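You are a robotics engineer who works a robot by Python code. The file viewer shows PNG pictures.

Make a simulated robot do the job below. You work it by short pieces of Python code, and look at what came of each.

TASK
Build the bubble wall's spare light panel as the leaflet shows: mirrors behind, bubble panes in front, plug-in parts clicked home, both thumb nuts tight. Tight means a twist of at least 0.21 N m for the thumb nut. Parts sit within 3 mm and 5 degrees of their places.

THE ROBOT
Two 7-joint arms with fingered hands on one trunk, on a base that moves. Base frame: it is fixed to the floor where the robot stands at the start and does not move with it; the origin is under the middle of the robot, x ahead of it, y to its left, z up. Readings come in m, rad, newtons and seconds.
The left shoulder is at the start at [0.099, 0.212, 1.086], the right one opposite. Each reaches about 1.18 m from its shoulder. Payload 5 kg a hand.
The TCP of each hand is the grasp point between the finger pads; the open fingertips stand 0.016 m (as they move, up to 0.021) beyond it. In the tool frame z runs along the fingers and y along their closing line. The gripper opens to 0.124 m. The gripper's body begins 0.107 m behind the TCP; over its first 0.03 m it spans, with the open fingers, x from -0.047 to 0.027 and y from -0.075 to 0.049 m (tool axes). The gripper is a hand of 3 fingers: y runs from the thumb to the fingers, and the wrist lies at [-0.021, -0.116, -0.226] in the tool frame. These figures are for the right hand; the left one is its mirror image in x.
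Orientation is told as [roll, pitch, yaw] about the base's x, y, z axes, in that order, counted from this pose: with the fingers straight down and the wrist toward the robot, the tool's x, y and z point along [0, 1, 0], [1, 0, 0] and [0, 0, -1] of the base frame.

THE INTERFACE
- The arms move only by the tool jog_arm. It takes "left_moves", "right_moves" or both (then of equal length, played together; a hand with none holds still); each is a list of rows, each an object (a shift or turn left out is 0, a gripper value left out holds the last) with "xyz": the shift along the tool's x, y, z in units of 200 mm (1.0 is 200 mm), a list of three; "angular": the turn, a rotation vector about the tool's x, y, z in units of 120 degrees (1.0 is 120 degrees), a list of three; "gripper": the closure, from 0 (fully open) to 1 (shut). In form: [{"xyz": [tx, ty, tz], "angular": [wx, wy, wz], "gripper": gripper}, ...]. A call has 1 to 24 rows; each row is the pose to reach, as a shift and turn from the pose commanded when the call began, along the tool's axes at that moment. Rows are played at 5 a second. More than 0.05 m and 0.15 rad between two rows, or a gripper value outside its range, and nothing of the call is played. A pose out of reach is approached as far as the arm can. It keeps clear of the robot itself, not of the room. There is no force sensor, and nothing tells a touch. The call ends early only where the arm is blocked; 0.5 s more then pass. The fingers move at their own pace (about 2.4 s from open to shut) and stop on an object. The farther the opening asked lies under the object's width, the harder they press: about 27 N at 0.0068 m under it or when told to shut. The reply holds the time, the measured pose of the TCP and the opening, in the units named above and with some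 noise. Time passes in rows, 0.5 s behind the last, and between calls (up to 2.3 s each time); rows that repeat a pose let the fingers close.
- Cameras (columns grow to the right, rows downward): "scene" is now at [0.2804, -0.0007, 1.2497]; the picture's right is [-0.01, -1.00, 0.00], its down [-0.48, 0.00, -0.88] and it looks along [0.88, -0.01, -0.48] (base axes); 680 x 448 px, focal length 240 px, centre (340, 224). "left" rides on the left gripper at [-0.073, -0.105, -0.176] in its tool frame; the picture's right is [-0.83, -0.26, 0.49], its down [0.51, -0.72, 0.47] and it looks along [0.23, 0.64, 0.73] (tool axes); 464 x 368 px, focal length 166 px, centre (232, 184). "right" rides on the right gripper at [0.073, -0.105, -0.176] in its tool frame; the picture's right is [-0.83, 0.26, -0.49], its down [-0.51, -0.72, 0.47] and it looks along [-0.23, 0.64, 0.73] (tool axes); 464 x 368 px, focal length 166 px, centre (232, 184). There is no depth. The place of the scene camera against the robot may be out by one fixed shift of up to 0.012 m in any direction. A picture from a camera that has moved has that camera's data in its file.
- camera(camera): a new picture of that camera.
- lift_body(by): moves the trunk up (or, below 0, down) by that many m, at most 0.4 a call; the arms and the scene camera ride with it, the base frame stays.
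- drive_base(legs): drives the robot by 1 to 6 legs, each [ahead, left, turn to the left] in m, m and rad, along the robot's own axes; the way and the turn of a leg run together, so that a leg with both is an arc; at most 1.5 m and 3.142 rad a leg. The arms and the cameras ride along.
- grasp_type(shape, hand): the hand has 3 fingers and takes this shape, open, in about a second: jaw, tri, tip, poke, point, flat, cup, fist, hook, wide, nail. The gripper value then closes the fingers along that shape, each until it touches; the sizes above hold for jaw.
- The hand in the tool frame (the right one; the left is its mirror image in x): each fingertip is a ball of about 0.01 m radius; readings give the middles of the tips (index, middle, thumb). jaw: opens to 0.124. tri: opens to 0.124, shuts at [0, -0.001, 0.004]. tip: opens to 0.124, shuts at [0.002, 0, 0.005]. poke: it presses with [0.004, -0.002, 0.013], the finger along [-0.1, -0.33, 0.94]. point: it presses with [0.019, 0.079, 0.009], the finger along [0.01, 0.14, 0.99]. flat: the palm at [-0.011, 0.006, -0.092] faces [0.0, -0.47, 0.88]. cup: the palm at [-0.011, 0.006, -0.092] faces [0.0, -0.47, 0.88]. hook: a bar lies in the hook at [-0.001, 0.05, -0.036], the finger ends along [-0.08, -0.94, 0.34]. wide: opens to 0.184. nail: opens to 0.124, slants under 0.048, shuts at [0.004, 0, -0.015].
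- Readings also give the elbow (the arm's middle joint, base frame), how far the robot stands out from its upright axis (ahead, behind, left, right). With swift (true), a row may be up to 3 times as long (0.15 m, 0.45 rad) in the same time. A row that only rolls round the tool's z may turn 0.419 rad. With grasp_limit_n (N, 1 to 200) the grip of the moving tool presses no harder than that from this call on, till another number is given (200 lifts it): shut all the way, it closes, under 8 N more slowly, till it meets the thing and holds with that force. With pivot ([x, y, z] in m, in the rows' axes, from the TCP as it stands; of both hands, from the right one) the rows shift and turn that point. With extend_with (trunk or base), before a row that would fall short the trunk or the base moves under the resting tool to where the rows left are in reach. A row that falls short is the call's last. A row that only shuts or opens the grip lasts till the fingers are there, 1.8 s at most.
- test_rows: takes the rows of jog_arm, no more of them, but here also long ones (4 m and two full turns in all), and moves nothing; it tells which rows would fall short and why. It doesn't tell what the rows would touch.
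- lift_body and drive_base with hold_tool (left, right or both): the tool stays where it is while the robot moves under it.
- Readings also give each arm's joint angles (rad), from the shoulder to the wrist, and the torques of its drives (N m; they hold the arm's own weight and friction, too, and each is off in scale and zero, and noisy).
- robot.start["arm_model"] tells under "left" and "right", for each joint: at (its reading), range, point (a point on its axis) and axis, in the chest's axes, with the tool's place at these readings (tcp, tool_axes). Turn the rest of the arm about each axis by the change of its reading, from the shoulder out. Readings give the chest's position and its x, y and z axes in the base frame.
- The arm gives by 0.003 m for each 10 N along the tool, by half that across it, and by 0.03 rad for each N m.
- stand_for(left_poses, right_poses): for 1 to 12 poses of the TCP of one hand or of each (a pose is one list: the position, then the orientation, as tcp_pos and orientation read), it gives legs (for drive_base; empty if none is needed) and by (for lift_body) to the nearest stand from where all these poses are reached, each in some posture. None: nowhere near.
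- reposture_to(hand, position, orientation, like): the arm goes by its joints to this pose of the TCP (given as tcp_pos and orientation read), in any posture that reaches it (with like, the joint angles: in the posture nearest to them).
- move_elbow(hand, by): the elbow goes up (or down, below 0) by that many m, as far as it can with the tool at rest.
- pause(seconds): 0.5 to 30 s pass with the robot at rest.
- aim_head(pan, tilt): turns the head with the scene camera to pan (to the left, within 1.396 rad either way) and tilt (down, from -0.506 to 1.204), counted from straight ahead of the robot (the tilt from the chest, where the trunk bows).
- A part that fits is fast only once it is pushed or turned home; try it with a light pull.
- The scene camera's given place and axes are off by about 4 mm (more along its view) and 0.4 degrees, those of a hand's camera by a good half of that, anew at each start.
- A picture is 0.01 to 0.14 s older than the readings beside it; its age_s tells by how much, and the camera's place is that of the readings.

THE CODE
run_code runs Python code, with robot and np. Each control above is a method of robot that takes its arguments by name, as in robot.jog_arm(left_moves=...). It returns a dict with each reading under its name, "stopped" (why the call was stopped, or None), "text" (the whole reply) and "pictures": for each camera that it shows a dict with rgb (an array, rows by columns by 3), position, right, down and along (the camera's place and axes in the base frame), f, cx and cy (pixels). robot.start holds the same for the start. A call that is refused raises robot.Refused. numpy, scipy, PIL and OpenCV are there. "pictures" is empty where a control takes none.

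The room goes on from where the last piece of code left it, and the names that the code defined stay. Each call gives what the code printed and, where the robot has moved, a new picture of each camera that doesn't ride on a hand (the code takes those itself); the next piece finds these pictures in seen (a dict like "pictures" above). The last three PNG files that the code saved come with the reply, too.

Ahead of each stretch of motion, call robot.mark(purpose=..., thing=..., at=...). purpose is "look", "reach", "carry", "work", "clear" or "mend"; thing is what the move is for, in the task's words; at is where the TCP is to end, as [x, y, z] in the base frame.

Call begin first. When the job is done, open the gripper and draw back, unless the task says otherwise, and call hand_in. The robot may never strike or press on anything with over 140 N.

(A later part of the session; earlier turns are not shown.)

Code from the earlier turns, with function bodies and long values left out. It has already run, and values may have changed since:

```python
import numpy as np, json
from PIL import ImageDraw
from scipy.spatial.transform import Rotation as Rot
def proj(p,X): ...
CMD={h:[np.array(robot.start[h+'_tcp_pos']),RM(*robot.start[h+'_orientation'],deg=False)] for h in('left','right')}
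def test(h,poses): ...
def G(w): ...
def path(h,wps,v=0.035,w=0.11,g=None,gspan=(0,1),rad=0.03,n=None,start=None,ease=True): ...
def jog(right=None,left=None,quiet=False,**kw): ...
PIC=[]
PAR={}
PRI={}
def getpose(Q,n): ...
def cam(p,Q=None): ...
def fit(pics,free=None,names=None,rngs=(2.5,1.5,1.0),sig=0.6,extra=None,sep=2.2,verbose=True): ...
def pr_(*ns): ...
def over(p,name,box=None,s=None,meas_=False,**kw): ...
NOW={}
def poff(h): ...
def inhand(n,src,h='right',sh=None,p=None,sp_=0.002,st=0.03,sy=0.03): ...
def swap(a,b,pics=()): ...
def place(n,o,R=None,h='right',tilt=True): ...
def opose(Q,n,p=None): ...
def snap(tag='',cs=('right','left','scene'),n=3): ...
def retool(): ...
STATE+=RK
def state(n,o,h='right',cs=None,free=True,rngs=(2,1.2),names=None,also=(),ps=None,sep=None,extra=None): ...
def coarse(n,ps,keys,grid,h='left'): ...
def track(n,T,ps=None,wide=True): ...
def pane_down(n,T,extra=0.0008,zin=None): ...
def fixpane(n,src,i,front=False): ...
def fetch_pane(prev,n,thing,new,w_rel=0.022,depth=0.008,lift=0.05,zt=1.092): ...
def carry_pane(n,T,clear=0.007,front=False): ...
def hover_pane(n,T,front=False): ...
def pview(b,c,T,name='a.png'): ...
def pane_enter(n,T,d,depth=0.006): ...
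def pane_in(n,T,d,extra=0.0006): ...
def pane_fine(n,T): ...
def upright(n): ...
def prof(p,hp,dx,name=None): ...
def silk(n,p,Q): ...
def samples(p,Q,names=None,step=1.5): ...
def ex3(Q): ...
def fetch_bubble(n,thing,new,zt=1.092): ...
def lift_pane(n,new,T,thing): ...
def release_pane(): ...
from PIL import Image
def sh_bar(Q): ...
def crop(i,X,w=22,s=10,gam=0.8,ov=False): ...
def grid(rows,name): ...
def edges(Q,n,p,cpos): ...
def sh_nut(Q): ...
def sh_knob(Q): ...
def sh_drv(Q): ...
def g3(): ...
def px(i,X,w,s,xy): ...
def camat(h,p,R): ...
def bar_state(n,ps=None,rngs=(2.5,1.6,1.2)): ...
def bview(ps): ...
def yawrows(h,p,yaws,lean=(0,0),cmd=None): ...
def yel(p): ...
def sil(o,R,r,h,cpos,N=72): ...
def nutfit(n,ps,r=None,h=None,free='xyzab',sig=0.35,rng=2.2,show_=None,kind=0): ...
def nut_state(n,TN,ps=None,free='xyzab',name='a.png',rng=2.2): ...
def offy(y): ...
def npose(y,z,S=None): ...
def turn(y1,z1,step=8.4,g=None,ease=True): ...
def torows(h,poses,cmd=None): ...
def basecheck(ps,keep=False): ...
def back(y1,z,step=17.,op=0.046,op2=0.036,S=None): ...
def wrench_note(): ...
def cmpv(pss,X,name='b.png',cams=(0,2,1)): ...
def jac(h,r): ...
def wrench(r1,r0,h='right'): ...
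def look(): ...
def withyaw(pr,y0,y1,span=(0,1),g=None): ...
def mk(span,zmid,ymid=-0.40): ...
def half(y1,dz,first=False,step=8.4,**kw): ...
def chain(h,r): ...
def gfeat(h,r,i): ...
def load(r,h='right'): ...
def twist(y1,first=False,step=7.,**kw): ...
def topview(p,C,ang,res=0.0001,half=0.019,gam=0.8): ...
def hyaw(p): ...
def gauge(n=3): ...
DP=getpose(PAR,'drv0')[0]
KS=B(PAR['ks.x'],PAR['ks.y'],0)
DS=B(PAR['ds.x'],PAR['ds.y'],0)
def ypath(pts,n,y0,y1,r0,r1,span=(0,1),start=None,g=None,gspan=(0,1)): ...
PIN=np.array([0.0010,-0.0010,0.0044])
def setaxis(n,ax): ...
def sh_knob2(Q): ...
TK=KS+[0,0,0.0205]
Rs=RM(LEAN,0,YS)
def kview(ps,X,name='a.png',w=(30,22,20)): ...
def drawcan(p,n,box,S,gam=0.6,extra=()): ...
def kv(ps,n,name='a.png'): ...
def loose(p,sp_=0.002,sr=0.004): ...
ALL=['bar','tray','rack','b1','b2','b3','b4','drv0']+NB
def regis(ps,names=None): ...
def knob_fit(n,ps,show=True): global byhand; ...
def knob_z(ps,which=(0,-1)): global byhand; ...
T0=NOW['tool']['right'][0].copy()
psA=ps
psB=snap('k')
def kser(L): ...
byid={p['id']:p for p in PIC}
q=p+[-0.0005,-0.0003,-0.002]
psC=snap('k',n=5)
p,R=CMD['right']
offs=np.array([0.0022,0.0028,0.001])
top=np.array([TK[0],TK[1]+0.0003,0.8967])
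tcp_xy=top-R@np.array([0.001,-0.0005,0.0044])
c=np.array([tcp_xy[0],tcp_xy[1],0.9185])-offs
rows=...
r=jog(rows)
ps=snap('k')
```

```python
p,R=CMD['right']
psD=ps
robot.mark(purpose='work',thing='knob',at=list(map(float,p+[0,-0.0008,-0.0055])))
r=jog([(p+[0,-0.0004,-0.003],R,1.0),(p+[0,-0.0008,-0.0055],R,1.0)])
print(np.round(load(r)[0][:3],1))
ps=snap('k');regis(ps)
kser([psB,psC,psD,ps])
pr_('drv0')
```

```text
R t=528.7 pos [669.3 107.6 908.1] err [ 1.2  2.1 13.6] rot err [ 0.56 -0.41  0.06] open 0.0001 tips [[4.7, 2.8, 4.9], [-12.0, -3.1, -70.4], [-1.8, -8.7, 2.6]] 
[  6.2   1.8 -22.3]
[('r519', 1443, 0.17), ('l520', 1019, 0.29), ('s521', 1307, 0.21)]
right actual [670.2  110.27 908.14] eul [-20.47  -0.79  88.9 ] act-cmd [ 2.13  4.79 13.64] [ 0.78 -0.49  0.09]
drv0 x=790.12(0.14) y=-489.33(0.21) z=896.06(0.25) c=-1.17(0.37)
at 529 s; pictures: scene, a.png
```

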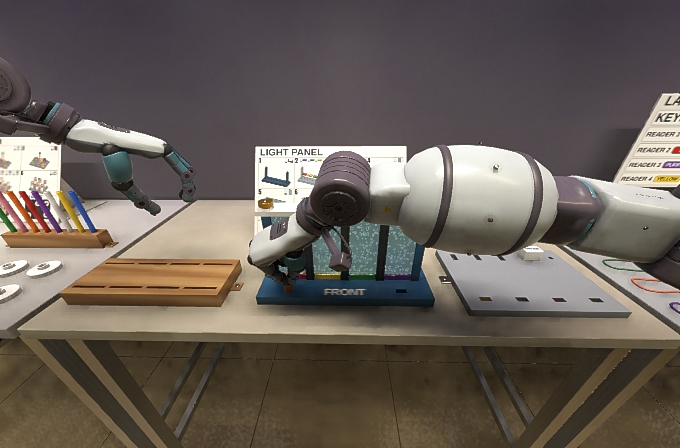

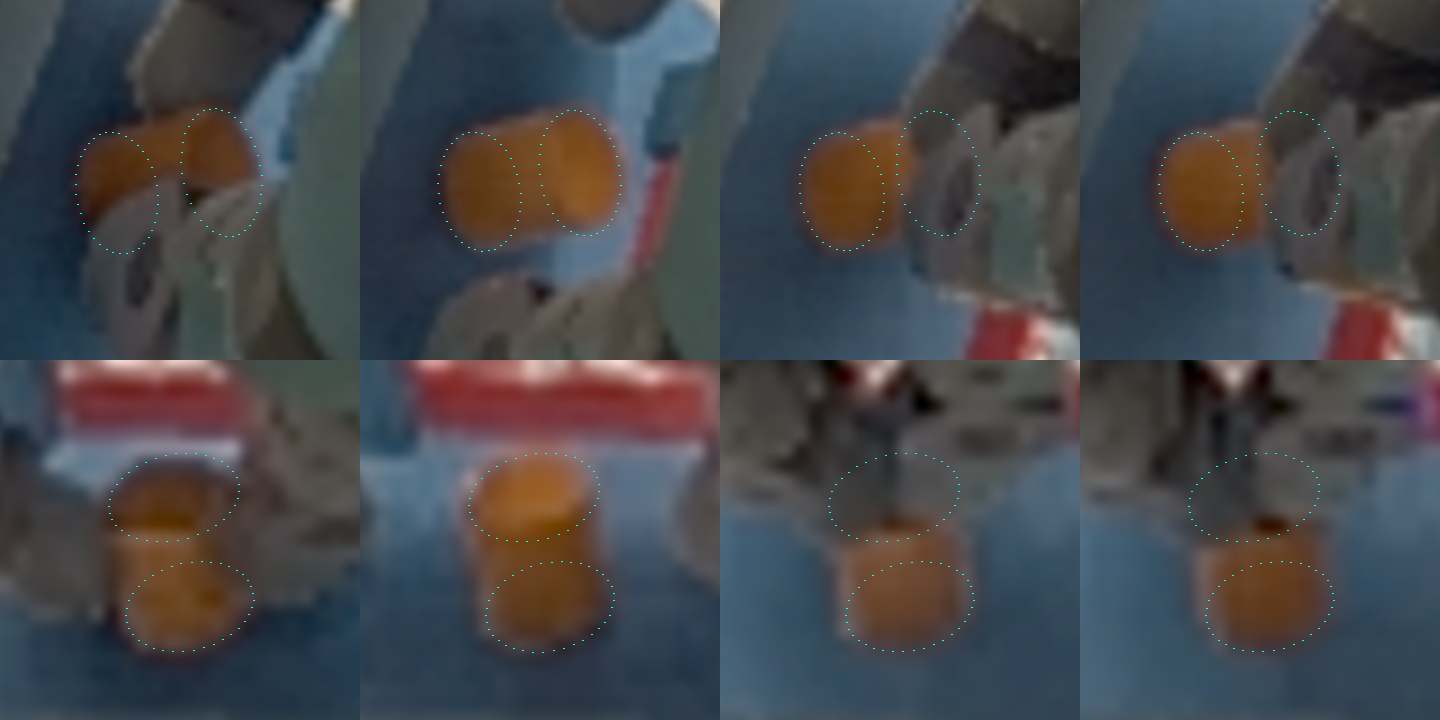

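```python
p,R=CMD['right']
A=np.array([DP[0],DP[1],0.8961+0.026])-R@PIN*[1,1,0]
print(np.round(A*1000,1))
up=np.array([p[0]-0.001,p[1]+0.0005,0.921])
rows=[(p+(up-p)*0.45,Rs,1.0),(up,Rs,1.0)]
rows+=path('right',[((0.645,0.085,0.955),Rs,0.03),((0.645,-0.30,0.975),Rs,0.07),((A[0]-0.004,A[1]+0.01,0.965),Rs,0.04),(A,Rs)],v=0.042,start=(up,Rs),g=(1.0,G(0.068)),gspan=(0.25,0.85))
print(len(rows),test('right',rows[:24]))
print(max(np.linalg.norm(a[0]-b[0]) for a,b in zip(rows,rows[1:])))
for a in rows: print(np.round(a[0]*1000),round(a[2],2))
```

```text
[ 789.6 -488.3  922.1]
20 every row is in reach
right fingertips at the last pose, as now bent (base frame): [[0.789, -0.485, 0.916], [0.778, -0.491, 0.992], [0.793, -0.497, 0.92]]
0.041182828478873855
[668. 106. 906.] 1.0
[667. 106. 921.] 1.0
[656.  95. 938.] 1.0
[645.  66. 955.] 1.0
[645.  24. 958.] 1.0
[645. -17. 960.] 1.0
[645. -58. 962.] 0.97
[645. -99. 965.] 0.92
[ 645. -140.  967.] 0.87
[ 645. -181.  969.] 0.82
[ 645. -222.  971.] 0.77
[ 648. -263.  973.] 0.72
[ 658. -303.  973.] 0.67
[ 677. -339.  973.] 0.62
[ 702. -372.  971.] 0.57
[ 727. -405.  969.] 0.52
[ 753. -437.  967.] 0.47
[ 777. -468.  959.] 0.45
[ 788. -484.  936.] 0.45
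[ 790. -488.  922.] 0.45
at 529 s; pictures: scene
```

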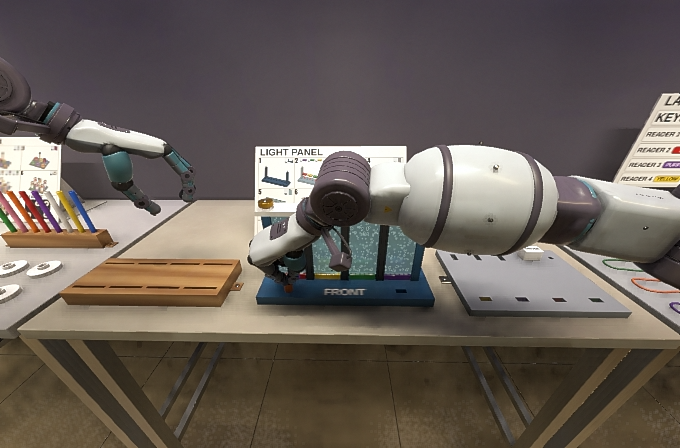

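```python
robot.mark(purpose='reach',thing='driver',at=list(map(float,A)))
r=jog(rows)
print(np.round(load(r)[0][:3],1))
ps=snap('drv');regis(ps)
fit(ps,free=['drv0']+['pic%d'%p['id'] for p in ps],names=['drv0','tray','base','bar'],rngs=(2,1.2),sep=1.5);retool();pr_('drv0');poff('right')
kview([ps[0],ps[2]],DP-[0,0,0.012],'a.png',w=(50,26))
PAR['knob.z']=0.0205;nutfit('knob',[ps[2]],r=PAR['kn.r']-0.0003,h=PAR['kn.h'],free='xyz',rng=1.8)
kview(ps[1:],TK-[0,0,0.008],'b.png',w=(20,14))
```

```text
R t=533.2 pos [ 790.  -488.5  920.9] err [ 0.4 -0.2 -1.2] rot err [0.17 0.   0.07] open 0.0652 tips [[0.1, 43.4, 4.9], [-11.9, -3.5, -57.2], [-1.1, -44.8, 3.1]] 
[ 1.3 -5.1  6.3]
[('r522', 881, 0.35), ('l523', 1318, 0.31), ('s524', 2006, 0.24)]
right actual [ 790.4  -487.62  922.87] eul [-20.04  -0.2   88.77] act-cmd [0.83 0.7  0.77] [ 0.2  -0.05 -0.03]
[('r522', 845, 0.3), ('l523', 706, 0.34), ('s524', 1298, 0.22)]
drv0 x=791.32(0.45) y=-489.95(0.34) z=895.26(0.46) c=-0.69(0.84)
right actual [ 790.58 -487.94  922.85] eul [-20.    -0.2   88.79] act-cmd [1.   0.38 0.75] [ 0.2  -0.01 -0.01]
nutfit [('s', 72)] bias [-0.12]
knob x=-53.09(0.29) y=120.11(0.22) z=21.01(0.41) a=0.00(2.47) b=0.00(3.26)
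at 533 s; pictures: scene, a.png, b.png
```

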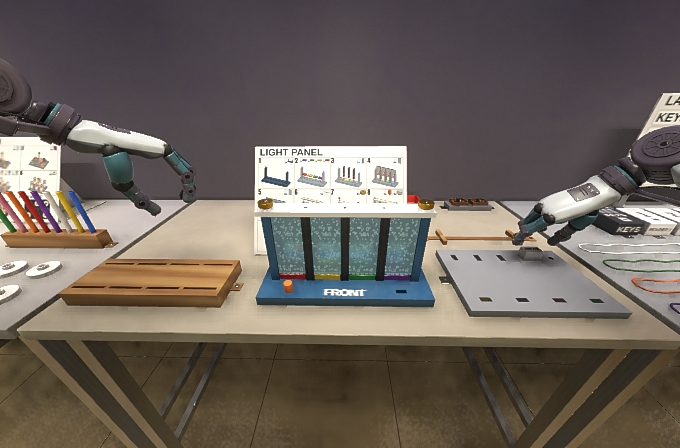

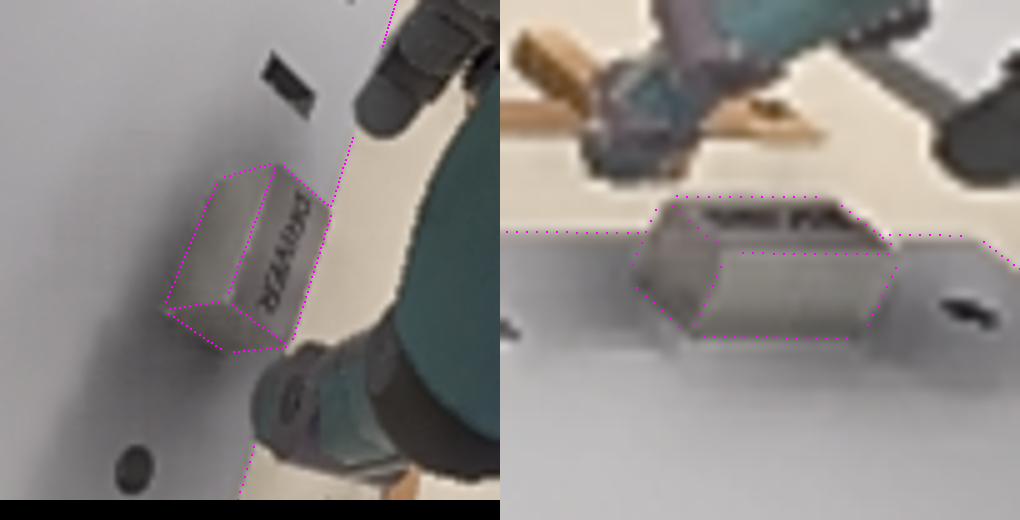

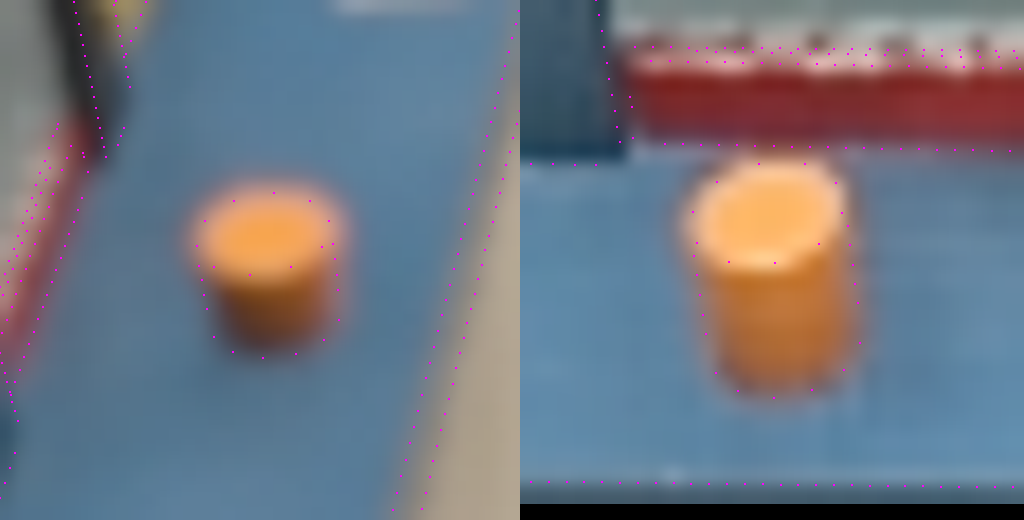

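```python
p,R=CMD['right']
q=p+[-0.0004,-0.0008,-0.0320]
robot.mark(purpose='reach',thing='driver',at=list(map(float,q)))
rows=path('right',[(q,Rs)],n=4,g=(G(0.068),G(0.056)))+[(q,Rs,1.0)]
r=jog(rows,grasp_limit_n=22)
print(np.round(load(r)[0][:3],1))
ps=snap('drv');regis(ps)
fit(ps,free=['drv0']+['pic%d'%p['id'] for p in ps],names=['drv0','tray','base','bar'],rngs=(2,1.2),sep=1.5);retool();pr_('drv0');poff('right')
w,_=opose(PAR,'drv0',NOW);print('top-tcp',np.round((w-NOW['tool']['right'][0])*1000,1))
kview([ps[0],ps[2]],DP-[0,0,0.012],'a.png',w=(43,26))
```

```text
R t=535.7 pos [ 790.3 -489.   891. ] err [1.1 0.1 0.9] rot err [ 0.    0.   -0.11] open 0.038 tips [[2.0, 26.9, 4.6], [-12.5, -5.1, -64.1], [-0.2, -30.8, 3.9]] 
[ 1.1 -4.3  6.1]
[('r525', 808, 0.27), ('l526', 1311, 0.3), ('s527', 1980, 0.22)]
right actual [ 791.22 -489.15  891.82] eul [-20.09  -0.12  88.73] act-cmd [ 2.04 -0.04  1.72] [ 0.12 -0.09 -0.07]
[('r525', 773, 0.29), ('l526', 702, 0.33), ('s527', 1271, 0.21)]
drv0 x=791.13(0.42) y=-489.86(0.37) z=895.58(0.45) c=0.10(0.74)
right actual [ 791.22 -489.12  891.89] eul [-20.1   -0.11  88.74] act-cmd [ 2.05 -0.    1.79] [ 0.11 -0.1  -0.06]
top-tcp [-0.1 -0.7  3.7]
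at 536 s; pictures: scene, a.png
```

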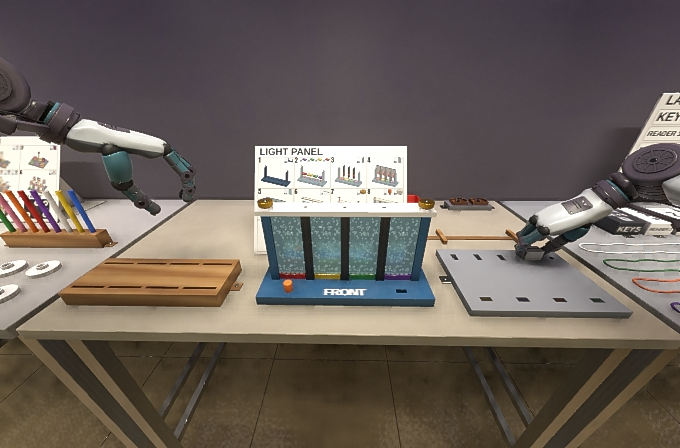

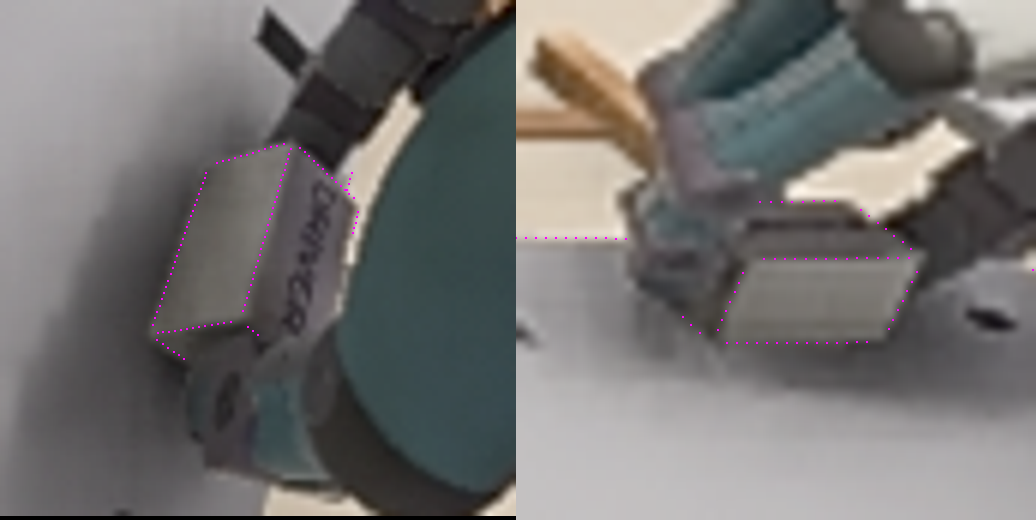

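```python
inhand('dH','drv0',sp_=0.002,st=0.05,sy=0.05);swap('drv0','dH')
Rb=getpose(PAR,'base')[1]
TD=DS+[0,0,0.0265]
p,R=CMD['right']
tp,tR=place('dH',TD+[0,0,0.024],tilt=False)
print(np.round(tp*1000,1),np.round(Rot.from_matrix(tR@Rs.T).as_rotvec(degrees=True),2))
E=tp-[0.0015,0.0015,0.0005]
up=p+[0,0,0.024]
rows=[(p+[0,0,z],Rs,None) for z in (0.004,0.012,0.024)]
rows+=path('right',[(p+[-0.002,0.003,0.06],Rs,0.03),((0.652,-0.29,0.965),Rs,0.07),((0.655,E[1]-0.012,0.958),Rs,0.03),(E,Rs)],v=0.036,start=(up,Rs))
print(len(rows),test('right',rows[:24]))
for a in rows: print(np.round(a[0]*1000))
```

```text
[ 662.9 -131.1  921.7] [ 0.66 19.99 -1.34]
17 every row is in reach
right fingertips at the last pose, as now bent (base frame): [[0.663, -0.105, 0.916], [0.653, -0.137, 0.986], [0.663, -0.163, 0.919]]
[ 789. -489.  894.]
[ 789. -489.  902.]
[ 789. -489.  914.]
[ 787. -486.  933.]
[ 774. -467.  951.]
[ 754. -438.  954.]
[ 734. -409.  956.]
[ 714. -380.  958.]
[ 694. -352.  960.]
[ 676. -322.  962.]
[ 663. -290.  963.]
[ 655. -255.  963.]
[ 653. -221.  962.]
[ 654. -186.  960.]
[ 656. -152.  953.]
[ 659. -136.  933.]
[ 661. -133.  921.]
at 536 s; pictures: scene
```

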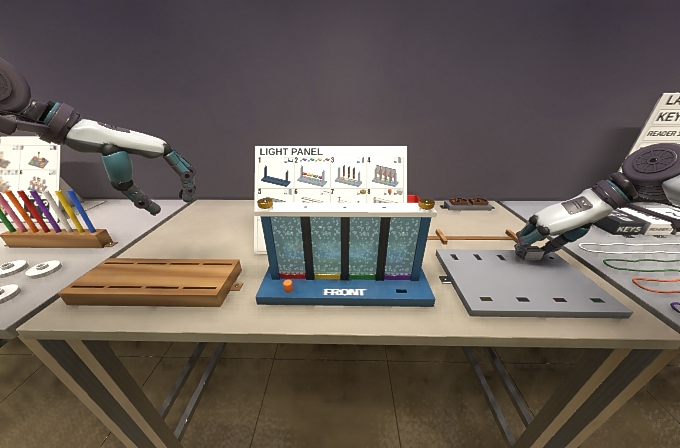

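```python
w,_=opose(PAR,'dH',NOW);hold=w-NOW['tool']['right'][0];print(np.round(hold*1000,1))
E=TD+[0,0,0.023]-hold-[0.0012,0.0012,0.0005]
rows=[(p+[0,0,z],Rs,None) for z in (0.004,0.012,0.024)]
rows+=path('right',[(p+[-0.002,0.003,0.06],Rs,0.03),((0.652,-0.29,0.965),Rs,0.07),((0.658,E[1]-0.012,0.955),Rs,0.03),(E,Rs)],v=0.036,start=(up,Rs))
robot.mark(purpose='carry',thing='driver',at=list(map(float,E)))
r=jog(rows)
print(np.round(load(r)[0][:3],1))
ps=snap('drv',n=4);regis(ps,names=[n for n in ALL if n in STATE]+['base'])
ps=state('dH',TD,ps=ps,names=['dH','base','bar'],rngs=(3,2,1.2),sep=1.5)
kview(ps,DS+[0,0,0.022],'a.png',w=(43,26,26))
```

```text
[ 1.6 -0.7  4.9]
R t=539.6 pos [ 664.7 -130.1  919.2] err [ 1.4  2.3 -0.2] rot err [-0.11  0.06  0.01] open 0.0373 tips [[0.3, 27.4, 5.1], [-13.3, -4.0, -71.4], [0.6, -30.6, 3.2]] 
[ 3.3 -5.6  9.8]
[('r528', 1258, 0.18), ('l529', 1237, 0.3), ('s530', 1756, 0.21)]
right actual [ 666.6  -128.62  920.14] eul [-19.93  -0.06  88.77] act-cmd [3.32 3.74 0.78] [ 0.06  0.06 -0.03]
[('r528', 893, 0.17), ('l529', 610, 0.33), ('s530', 767, 0.24)]
part-place [-0.2   2.06 23.03] turn [-0.03  0.49  0.13]
dH x=-1.23(0.38) y=-0.90(0.30) z=4.73(0.60) a=-0.04(1.20) b=20.43(0.97) c=-89.84(0.84)
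right actual [ 666.72 -128.6   920.07] eul [-19.94  -0.06  88.81] act-cmd [3.44 3.75 0.71] [0.07 0.06 0.01]
at 540 s; pictures: scene, a.png
```

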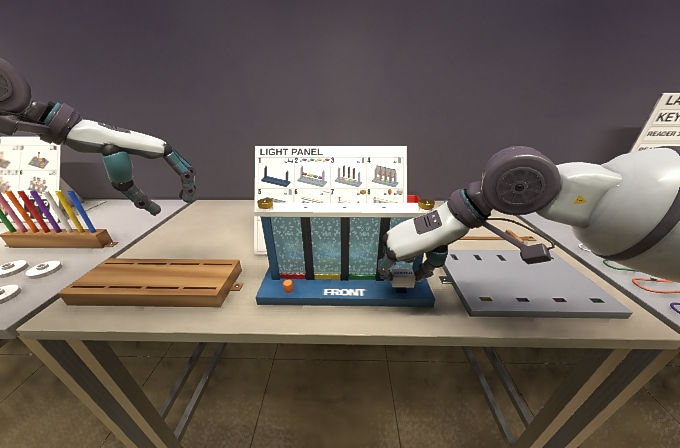

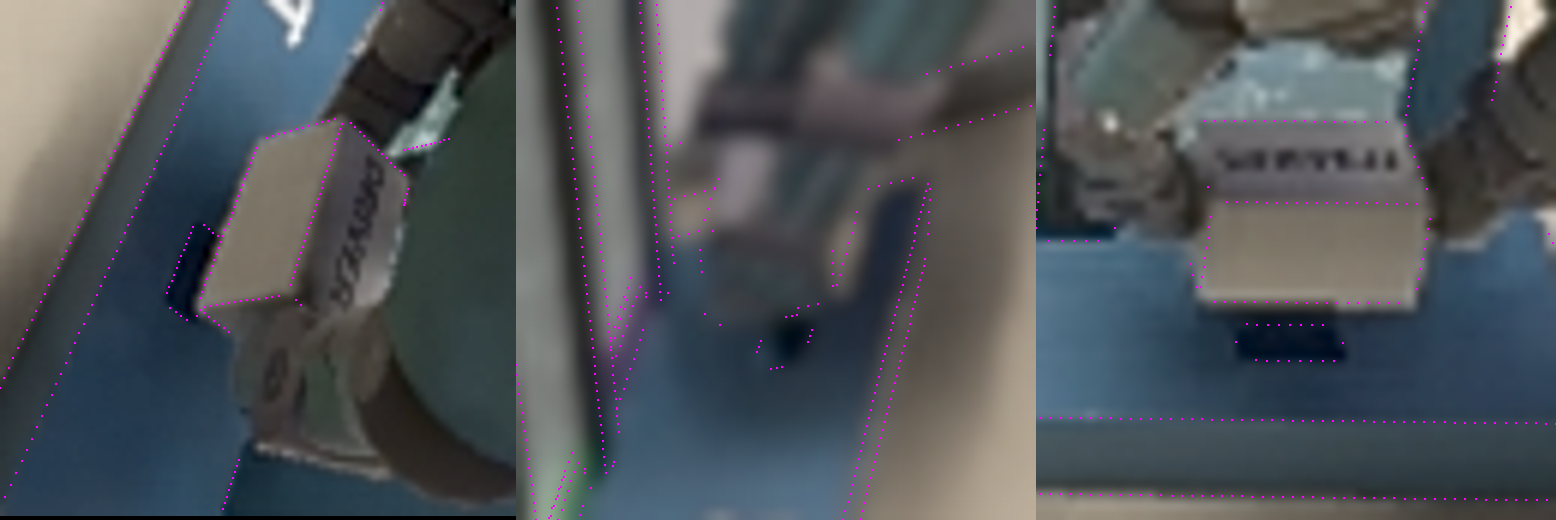

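```python
def dview(ps,n='dH',name='a.png',L=0.012):
    ims=[]
    for p,wd,S in ((ps[0],26,14),(ps[-1],17,21)):
        c=cam(p);u=proj(c,DS+[0,0,0.012])[0];box=(int(u[0])-wd,int(u[1])-wd,int(u[0])+wd,int(u[1])+wd)
        im=over(p,None,box,S,gam=0.45);d=ImageDraw.Draw(im);o,R=opose(PAR,n,p)
        cs=np.array([[-.005,-.011],[.005,-.011],[.005,.011],[-.005,.011],[-.005,-.011]])
        X=np.concatenate([a+(b-a)*np.linspace(0,1,10)[:,None] for a,b in zip(cs,cs[1:])]);X=np.c_[X,np.full(len(X),-PAR['dv.h']-L)]
        for q in proj(c,X@R.T+o): x,y=(q-box[:2])*S;d.point([(x,y),(x+1,y)],fill=(255,255,0))
        ims.append(im)
    grid([ims],name)
dview(ps);print(PAR['dv.u'],PAR['dv.v'],PAR['dv.h'])
```

```text
0.012661501956798387 0.02167606634768344 0.025999823250367322
at 540 s; pictures: a.png
```

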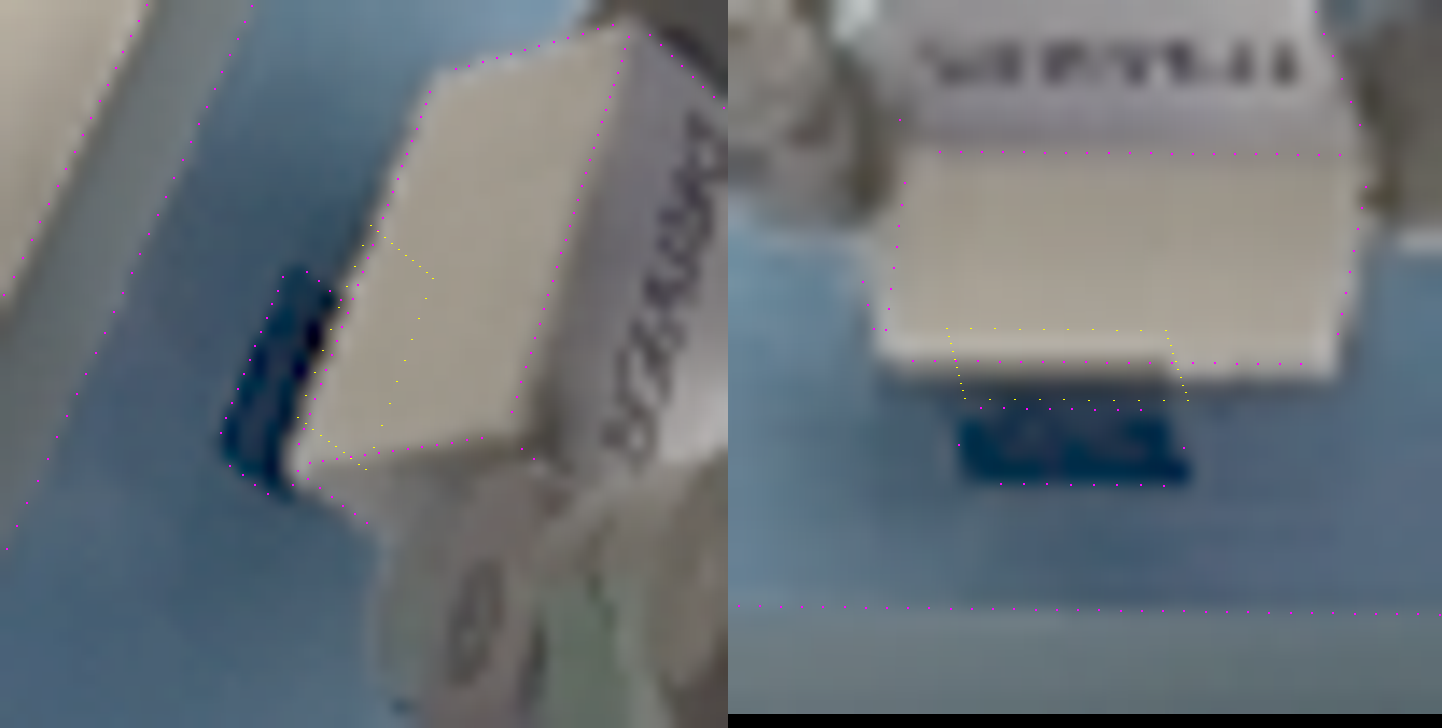

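```python
p,R=CMD['right']
q=p+[0.0002,-0.0016,-0.0085]
robot.mark(purpose='carry',thing='driver',at=list(map(float,q)))
r=jog([(p+(q-p)*[1,1,0.6],R,None),(q,R,None)])
print(np.round(load(r)[0][:3],1))
ps=snap('drv',n=4);regis(ps,names=[n for n in ALL if n in STATE]+['base'])
ps=state('dH',TD,ps=ps,names=['dH','base','bar'],rngs=(2,1.2),sep=1.5)
dview(ps)
```

```text
R t=540.3 pos [ 665.6 -133.7  912.4] err [2.1 0.3 1.5] rot err [-0.11  0.06  0.01] open 0.0373 tips [[0.3, 27.4, 5.1], [-13.3, -4.0, -71.4], [0.6, -30.6, 3.2]] 
[ 4.5 -5.4  8.3]
[('r531', 1111, 0.18), ('l532', 1229, 0.29), ('s533', 1769, 0.22)]
right actual [ 666.76 -131.54  912.33] eul [-19.95  -0.05  88.76] act-cmd [3.28 2.41 1.47] [ 0.05  0.05 -0.04]
[('r531', 758, 0.16), ('l532', 608, 0.3), ('s533', 771, 0.23)]
part-place [ 0.11 -0.89 15.2 ] turn [-0.22  1.21  0.31]
dH x=-1.17(0.35) y=-1.11(0.29) z=4.55(0.59) a=-0.15(1.14) b=21.19(0.91) c=-89.61(0.86)
right actual [ 666.71 -131.61  912.34] eul [-19.97  -0.06  88.78] act-cmd [3.23 2.35 1.48] [ 0.06  0.03 -0.02]
at 540 s; pictures: scene, a.png
```

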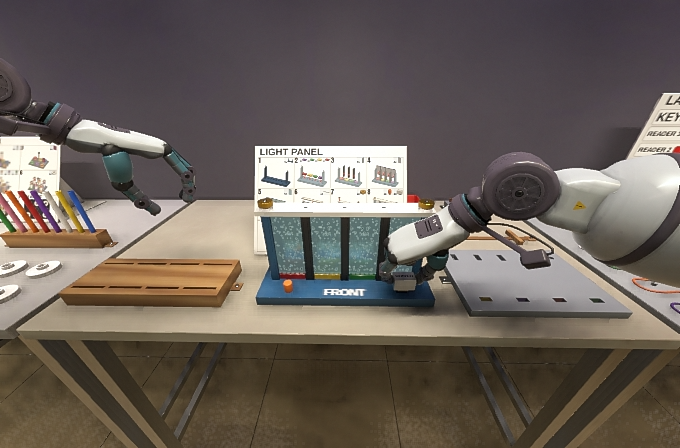

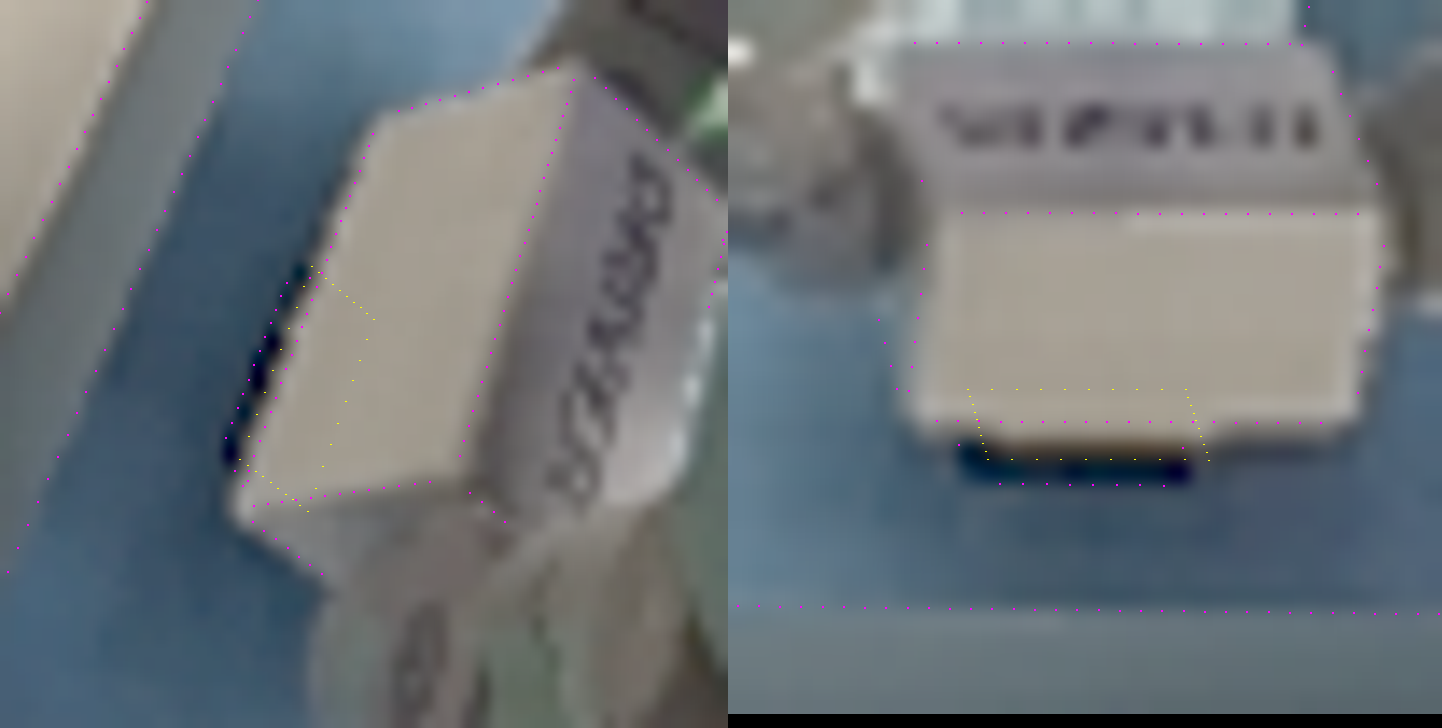

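```python
p,R=CMD['right']
d=np.array([0,0.0008,0])
robot.mark(purpose='work',thing='driver',at=list(map(float,p+d+[0,0,-0.011])))
r=jog([(p+d+[0,0,-z],R,None) for z in (0.002,0.005,0.008,0.011)])
print(np.round(load(r)[0][:3],1))
ps=snap('drv',n=3);regis(ps,names=[n for n in ALL if n in STATE]+['base'])
ps=state('dH',TD,ps=ps,names=['dH','base','bar'],rngs=(2,1.2),sep=1.5)
dview(ps)
```

```text
R t=541.4 pos [ 664.7 -132.4  901.7] err [1.2 0.8 1.8] rot err [0.11 0.   0.07] open 0.0373 tips [[0.3, 27.4, 5.1], [-13.3, -4.0, -71.4], [0.6, -30.6, 3.2]] 
[ 3.7 -4.1  3.7]
[('r534', 1080, 0.36), ('l535', 1244, 0.28), ('s536', 1770, 0.21)]
right actual [ 665.21 -130.95  903.79] eul [-20.02   0.03  88.64] act-cmd [1.73 2.2  3.93] [-0.03 -0.02 -0.16]
[('r534', 804, 0.14), ('l535', 619, 0.31), ('s536', 754, 0.22)]
part-place [-0.67  0.25  5.83] turn [-0.19 -0.11  0.68]
dH x=-1.25(0.37) y=-1.18(0.29) z=4.83(0.62) a=-0.09(1.18) b=19.99(0.92) c=-89.23(0.84)
right actual [ 665.99 -130.36  902.68] eul [-20.1   -0.17  88.79] act-cmd [2.51 2.79 2.83] [ 0.17 -0.11 -0.01]
at 541 s; pictures: scene, a.png
```

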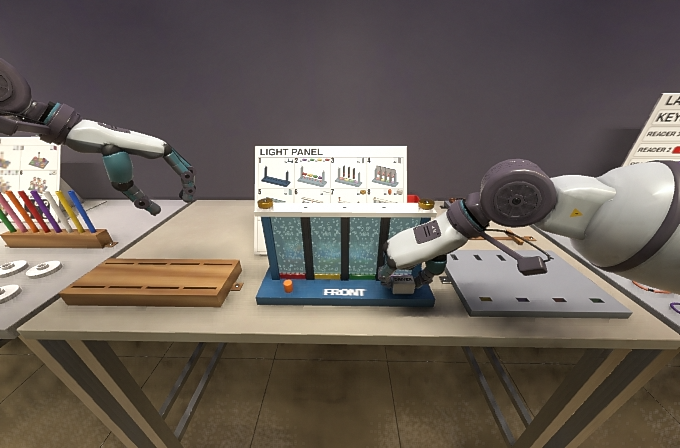

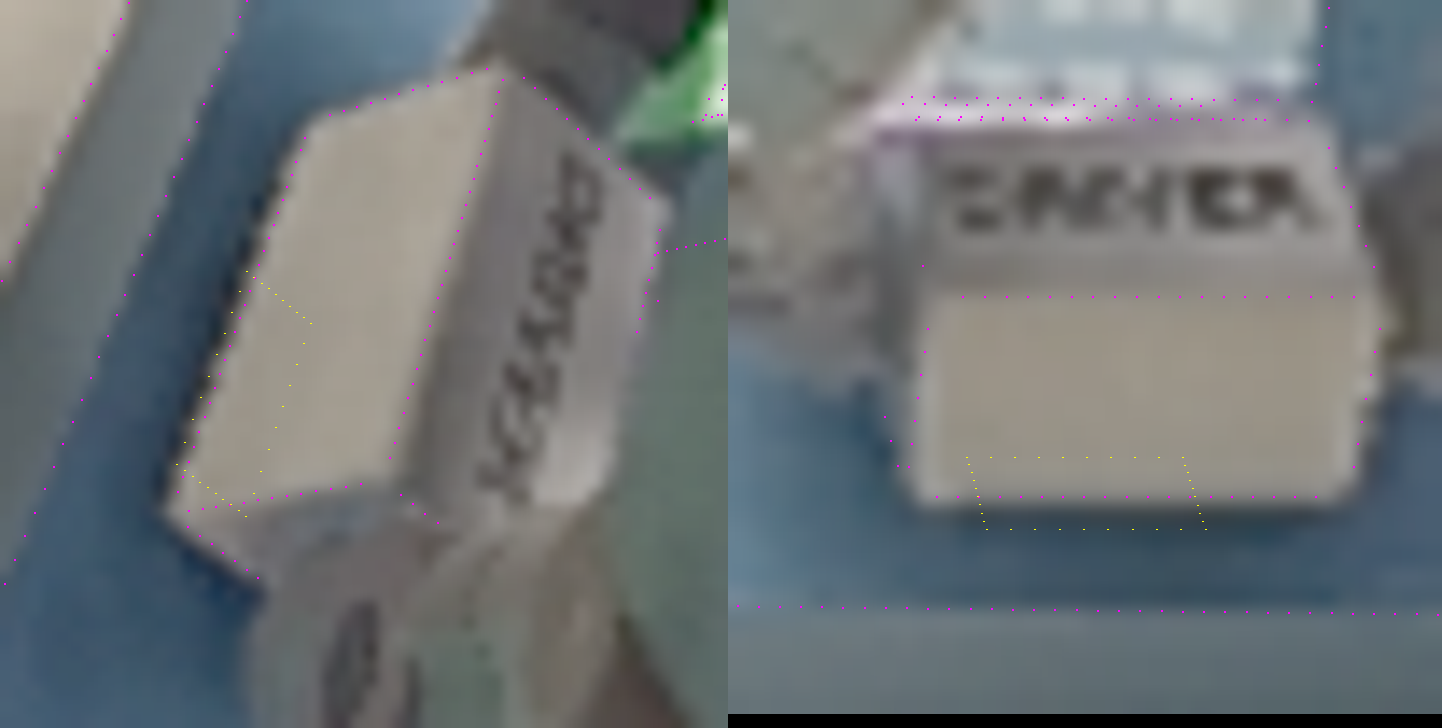

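```python
p,R=CMD['right']
robot.mark(purpose='work',thing='driver',at=list(map(float,p+[0,0,-0.016])))
r=jog([(p+[0.0003*z/0.016,0,-z],R,1.0) for z in (0.002,0.006,0.010,0.0135,0.016)],grasp_limit_n=27)
print(np.round(load(r)[0][:3],1))
ps=snap('drv',n=3);regis(ps,names=[n for n in ALL if n in STATE]+['base'])
ps=state('dH',TD,ps=ps,names=['dH','base','bar'],rngs=(2,1.2),sep=1.5)
dview(ps);psP=ps
```

```text
R t=542.6 pos [ 664.4 -133.4  894.6] err [ 0.6 -0.2 10.7] rot err [ 0.39 -0.52 -0.11] open 0.0365 tips [[0.3, 27.4, 5.1], [-12.9, -3.0, -71.3], [-2.0, -29.5, 2.2]] 
[  5.5   2.8 -19.3]
[('r537', 1146, 0.16), ('l538', 1236, 0.31), ('s539', 1738, 0.23)]
right actual [ 666.22 -130.19  895.82] eul [-20.5   -0.46  88.64] act-cmd [ 2.45  2.96 11.96] [ 0.45 -0.51 -0.16]
[('r537', 808, 0.14), ('l538', 603, 0.31), ('s539', 764, 0.25)]
part-place [ 0.37  0.63 -0.01] turn [-0.47  0.16  1.53]
dH x=-0.99(0.39) y=-2.39(0.33) z=5.61(0.64) a=-0.32(1.29) b=20.72(1.06) c=-88.19(0.86)
right actual [ 666.22 -130.21  895.69] eul [-20.55  -0.5   88.67] act-cmd [ 2.44  2.94 11.83] [ 0.48 -0.56 -0.14]
at 543 s; pictures: scene, a.png
```

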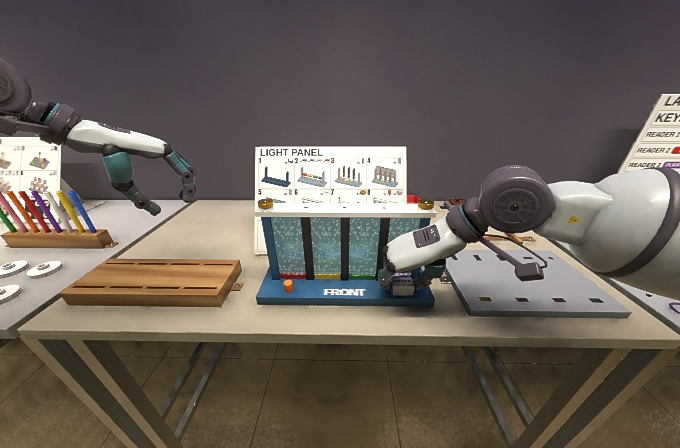

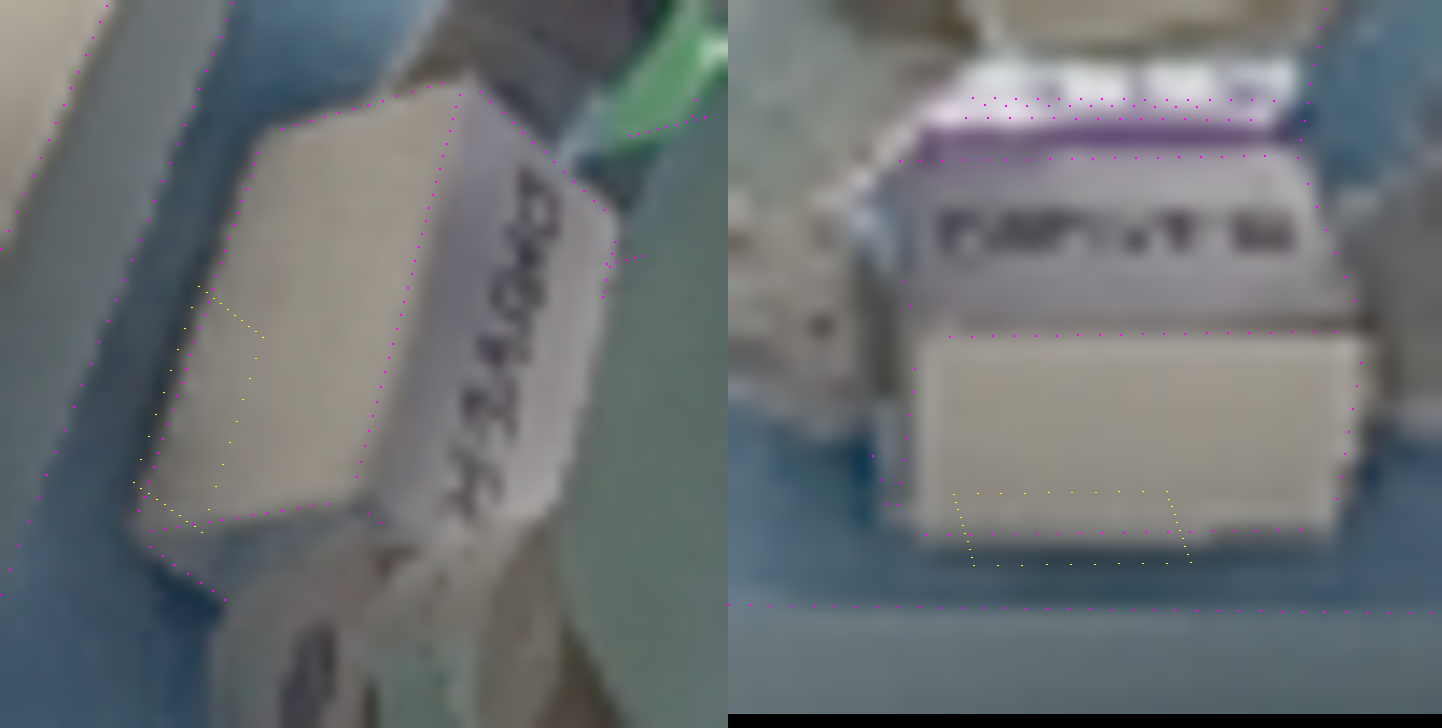

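```python
p,R=CMD['right']
q=np.array([p[0]-0.0003,p[1]+0.0002,0.8990])
robot.mark(purpose='work',thing='driver',at=list(map(float,q)))
r=jog([(p+(q-p)*0.6,R,None),(q,R,None)])
print(np.round(load(r)[0][:3],1))
ps=snap('drv',n=3);regis(ps,names=[n for n in ALL if n in STATE]+['base'])
ps=state('dH',TD,ps=ps,names=['dH','base','bar'],rngs=(2,1.2),sep=1.5)
dview(ps);psQ=ps
```

```text
R t=543.3 pos [ 665.2 -133.4  896.5] err [ 1.7 -0.4 -2.5] rot err [ 0.23  0.17 -0.05] open 0.035 tips [[0.3, 27.4, 5.1], [-12.9, -3.0, -71.3], [-0.1, -31.1, 3.0]] 
[ 2.1 -6.1 10.7]
[('r540', 1134, 0.16), ('l541', 1259, 0.31), ('s542', 1749, 0.24)]
right actual [ 666.34 -129.99  897.5 ] eul [-19.84  -0.28  88.79] act-cmd [ 2.87  2.96 -1.5 ] [ 0.29  0.16 -0.01]
[('r540', 803, 0.14), ('l541', 633, 0.31), ('s542', 768, 0.25)]
part-place [-0.09  0.47  0.41] turn [-0.39  0.25  1.07]
dH x=-1.38(0.38) y=-1.38(0.29) z=4.70(0.60) a=-0.32(1.20) b=20.17(0.94) c=-88.84(0.84)
right actual [ 666.33 -130.01  897.33] eul [-19.92  -0.32  88.81] act-cmd [ 2.86  2.95 -1.67] [0.33 0.08 0.01]
at 543 s; pictures: scene, a.png
```

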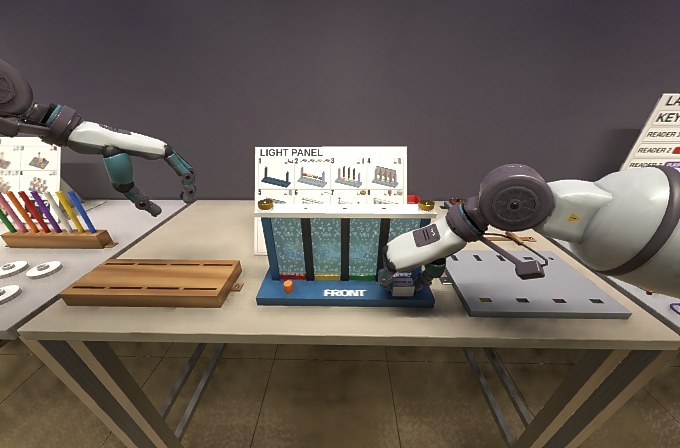

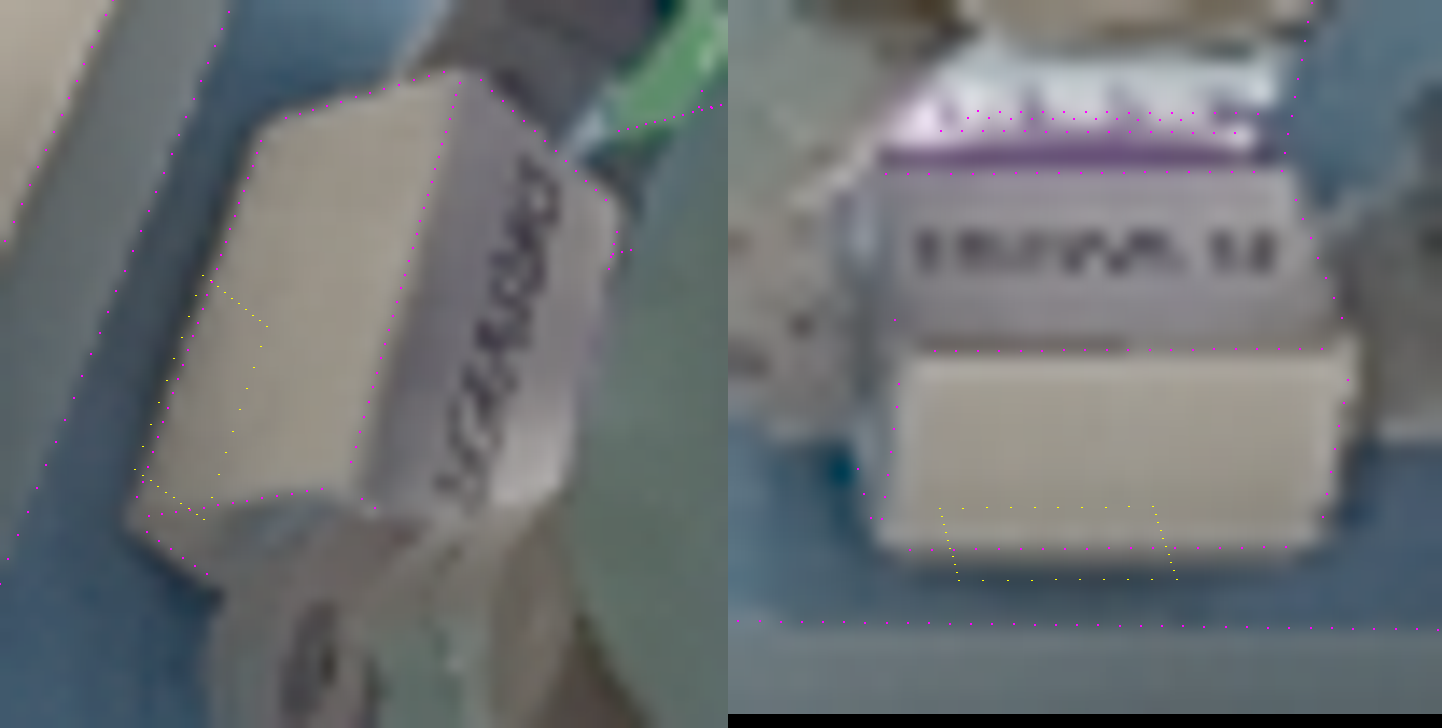

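```python
p,R=CMD['right']
q=p+[0,0,0.0024]
robot.mark(purpose='work',thing='driver',at=list(map(float,q)))
r=jog([(q,R,None)])
print(np.round(load(r)[0][:3],1))
ps=snap('drv',n=3);regis(ps,names=[n for n in ALL if n in STATE]+['base'])
ps=state('dH',TD,ps=ps,names=['dH','base','bar'],rngs=(2,1.2),sep=1.5)
dview(ps);psR=ps
```

```text
R t=544.0 pos [ 664.8 -131.6  897.6] err [ 1.3  1.4 -3.8] rot err [ 0.12  0.17 -0.05] open 0.0351 tips [[0.3, 27.4, 5.1], [-12.9, -3.0, -71.3], [0.0, -30.1, 2.8]] 
[ 1.3 -9.1 19. ]
[('r543', 1144, 0.15), ('l544', 1241, 0.3), ('s545', 1751, 0.24)]
right actual [ 666.14 -129.97  898.32] eul [-19.85  -0.17  88.81] act-cmd [ 2.67  2.99 -3.08] [0.17 0.14 0.01]
[('r543', 822, 0.13), ('l544', 625, 0.31), ('s545', 769, 0.25)]
part-place [-0.17  0.48  0.94] turn [-0.63  0.3   1.12]
dH x=-1.42(0.37) y=-1.33(0.29) z=4.39(0.61) a=-0.43(1.27) b=20.21(0.92) c=-88.83(0.87)
right actual [ 666.19 -129.96  898.16] eul [-19.91  -0.2   88.85] act-cmd [ 2.72  2.99 -3.24] [0.2  0.09 0.05]
at 544 s; pictures: scene, a.png
```

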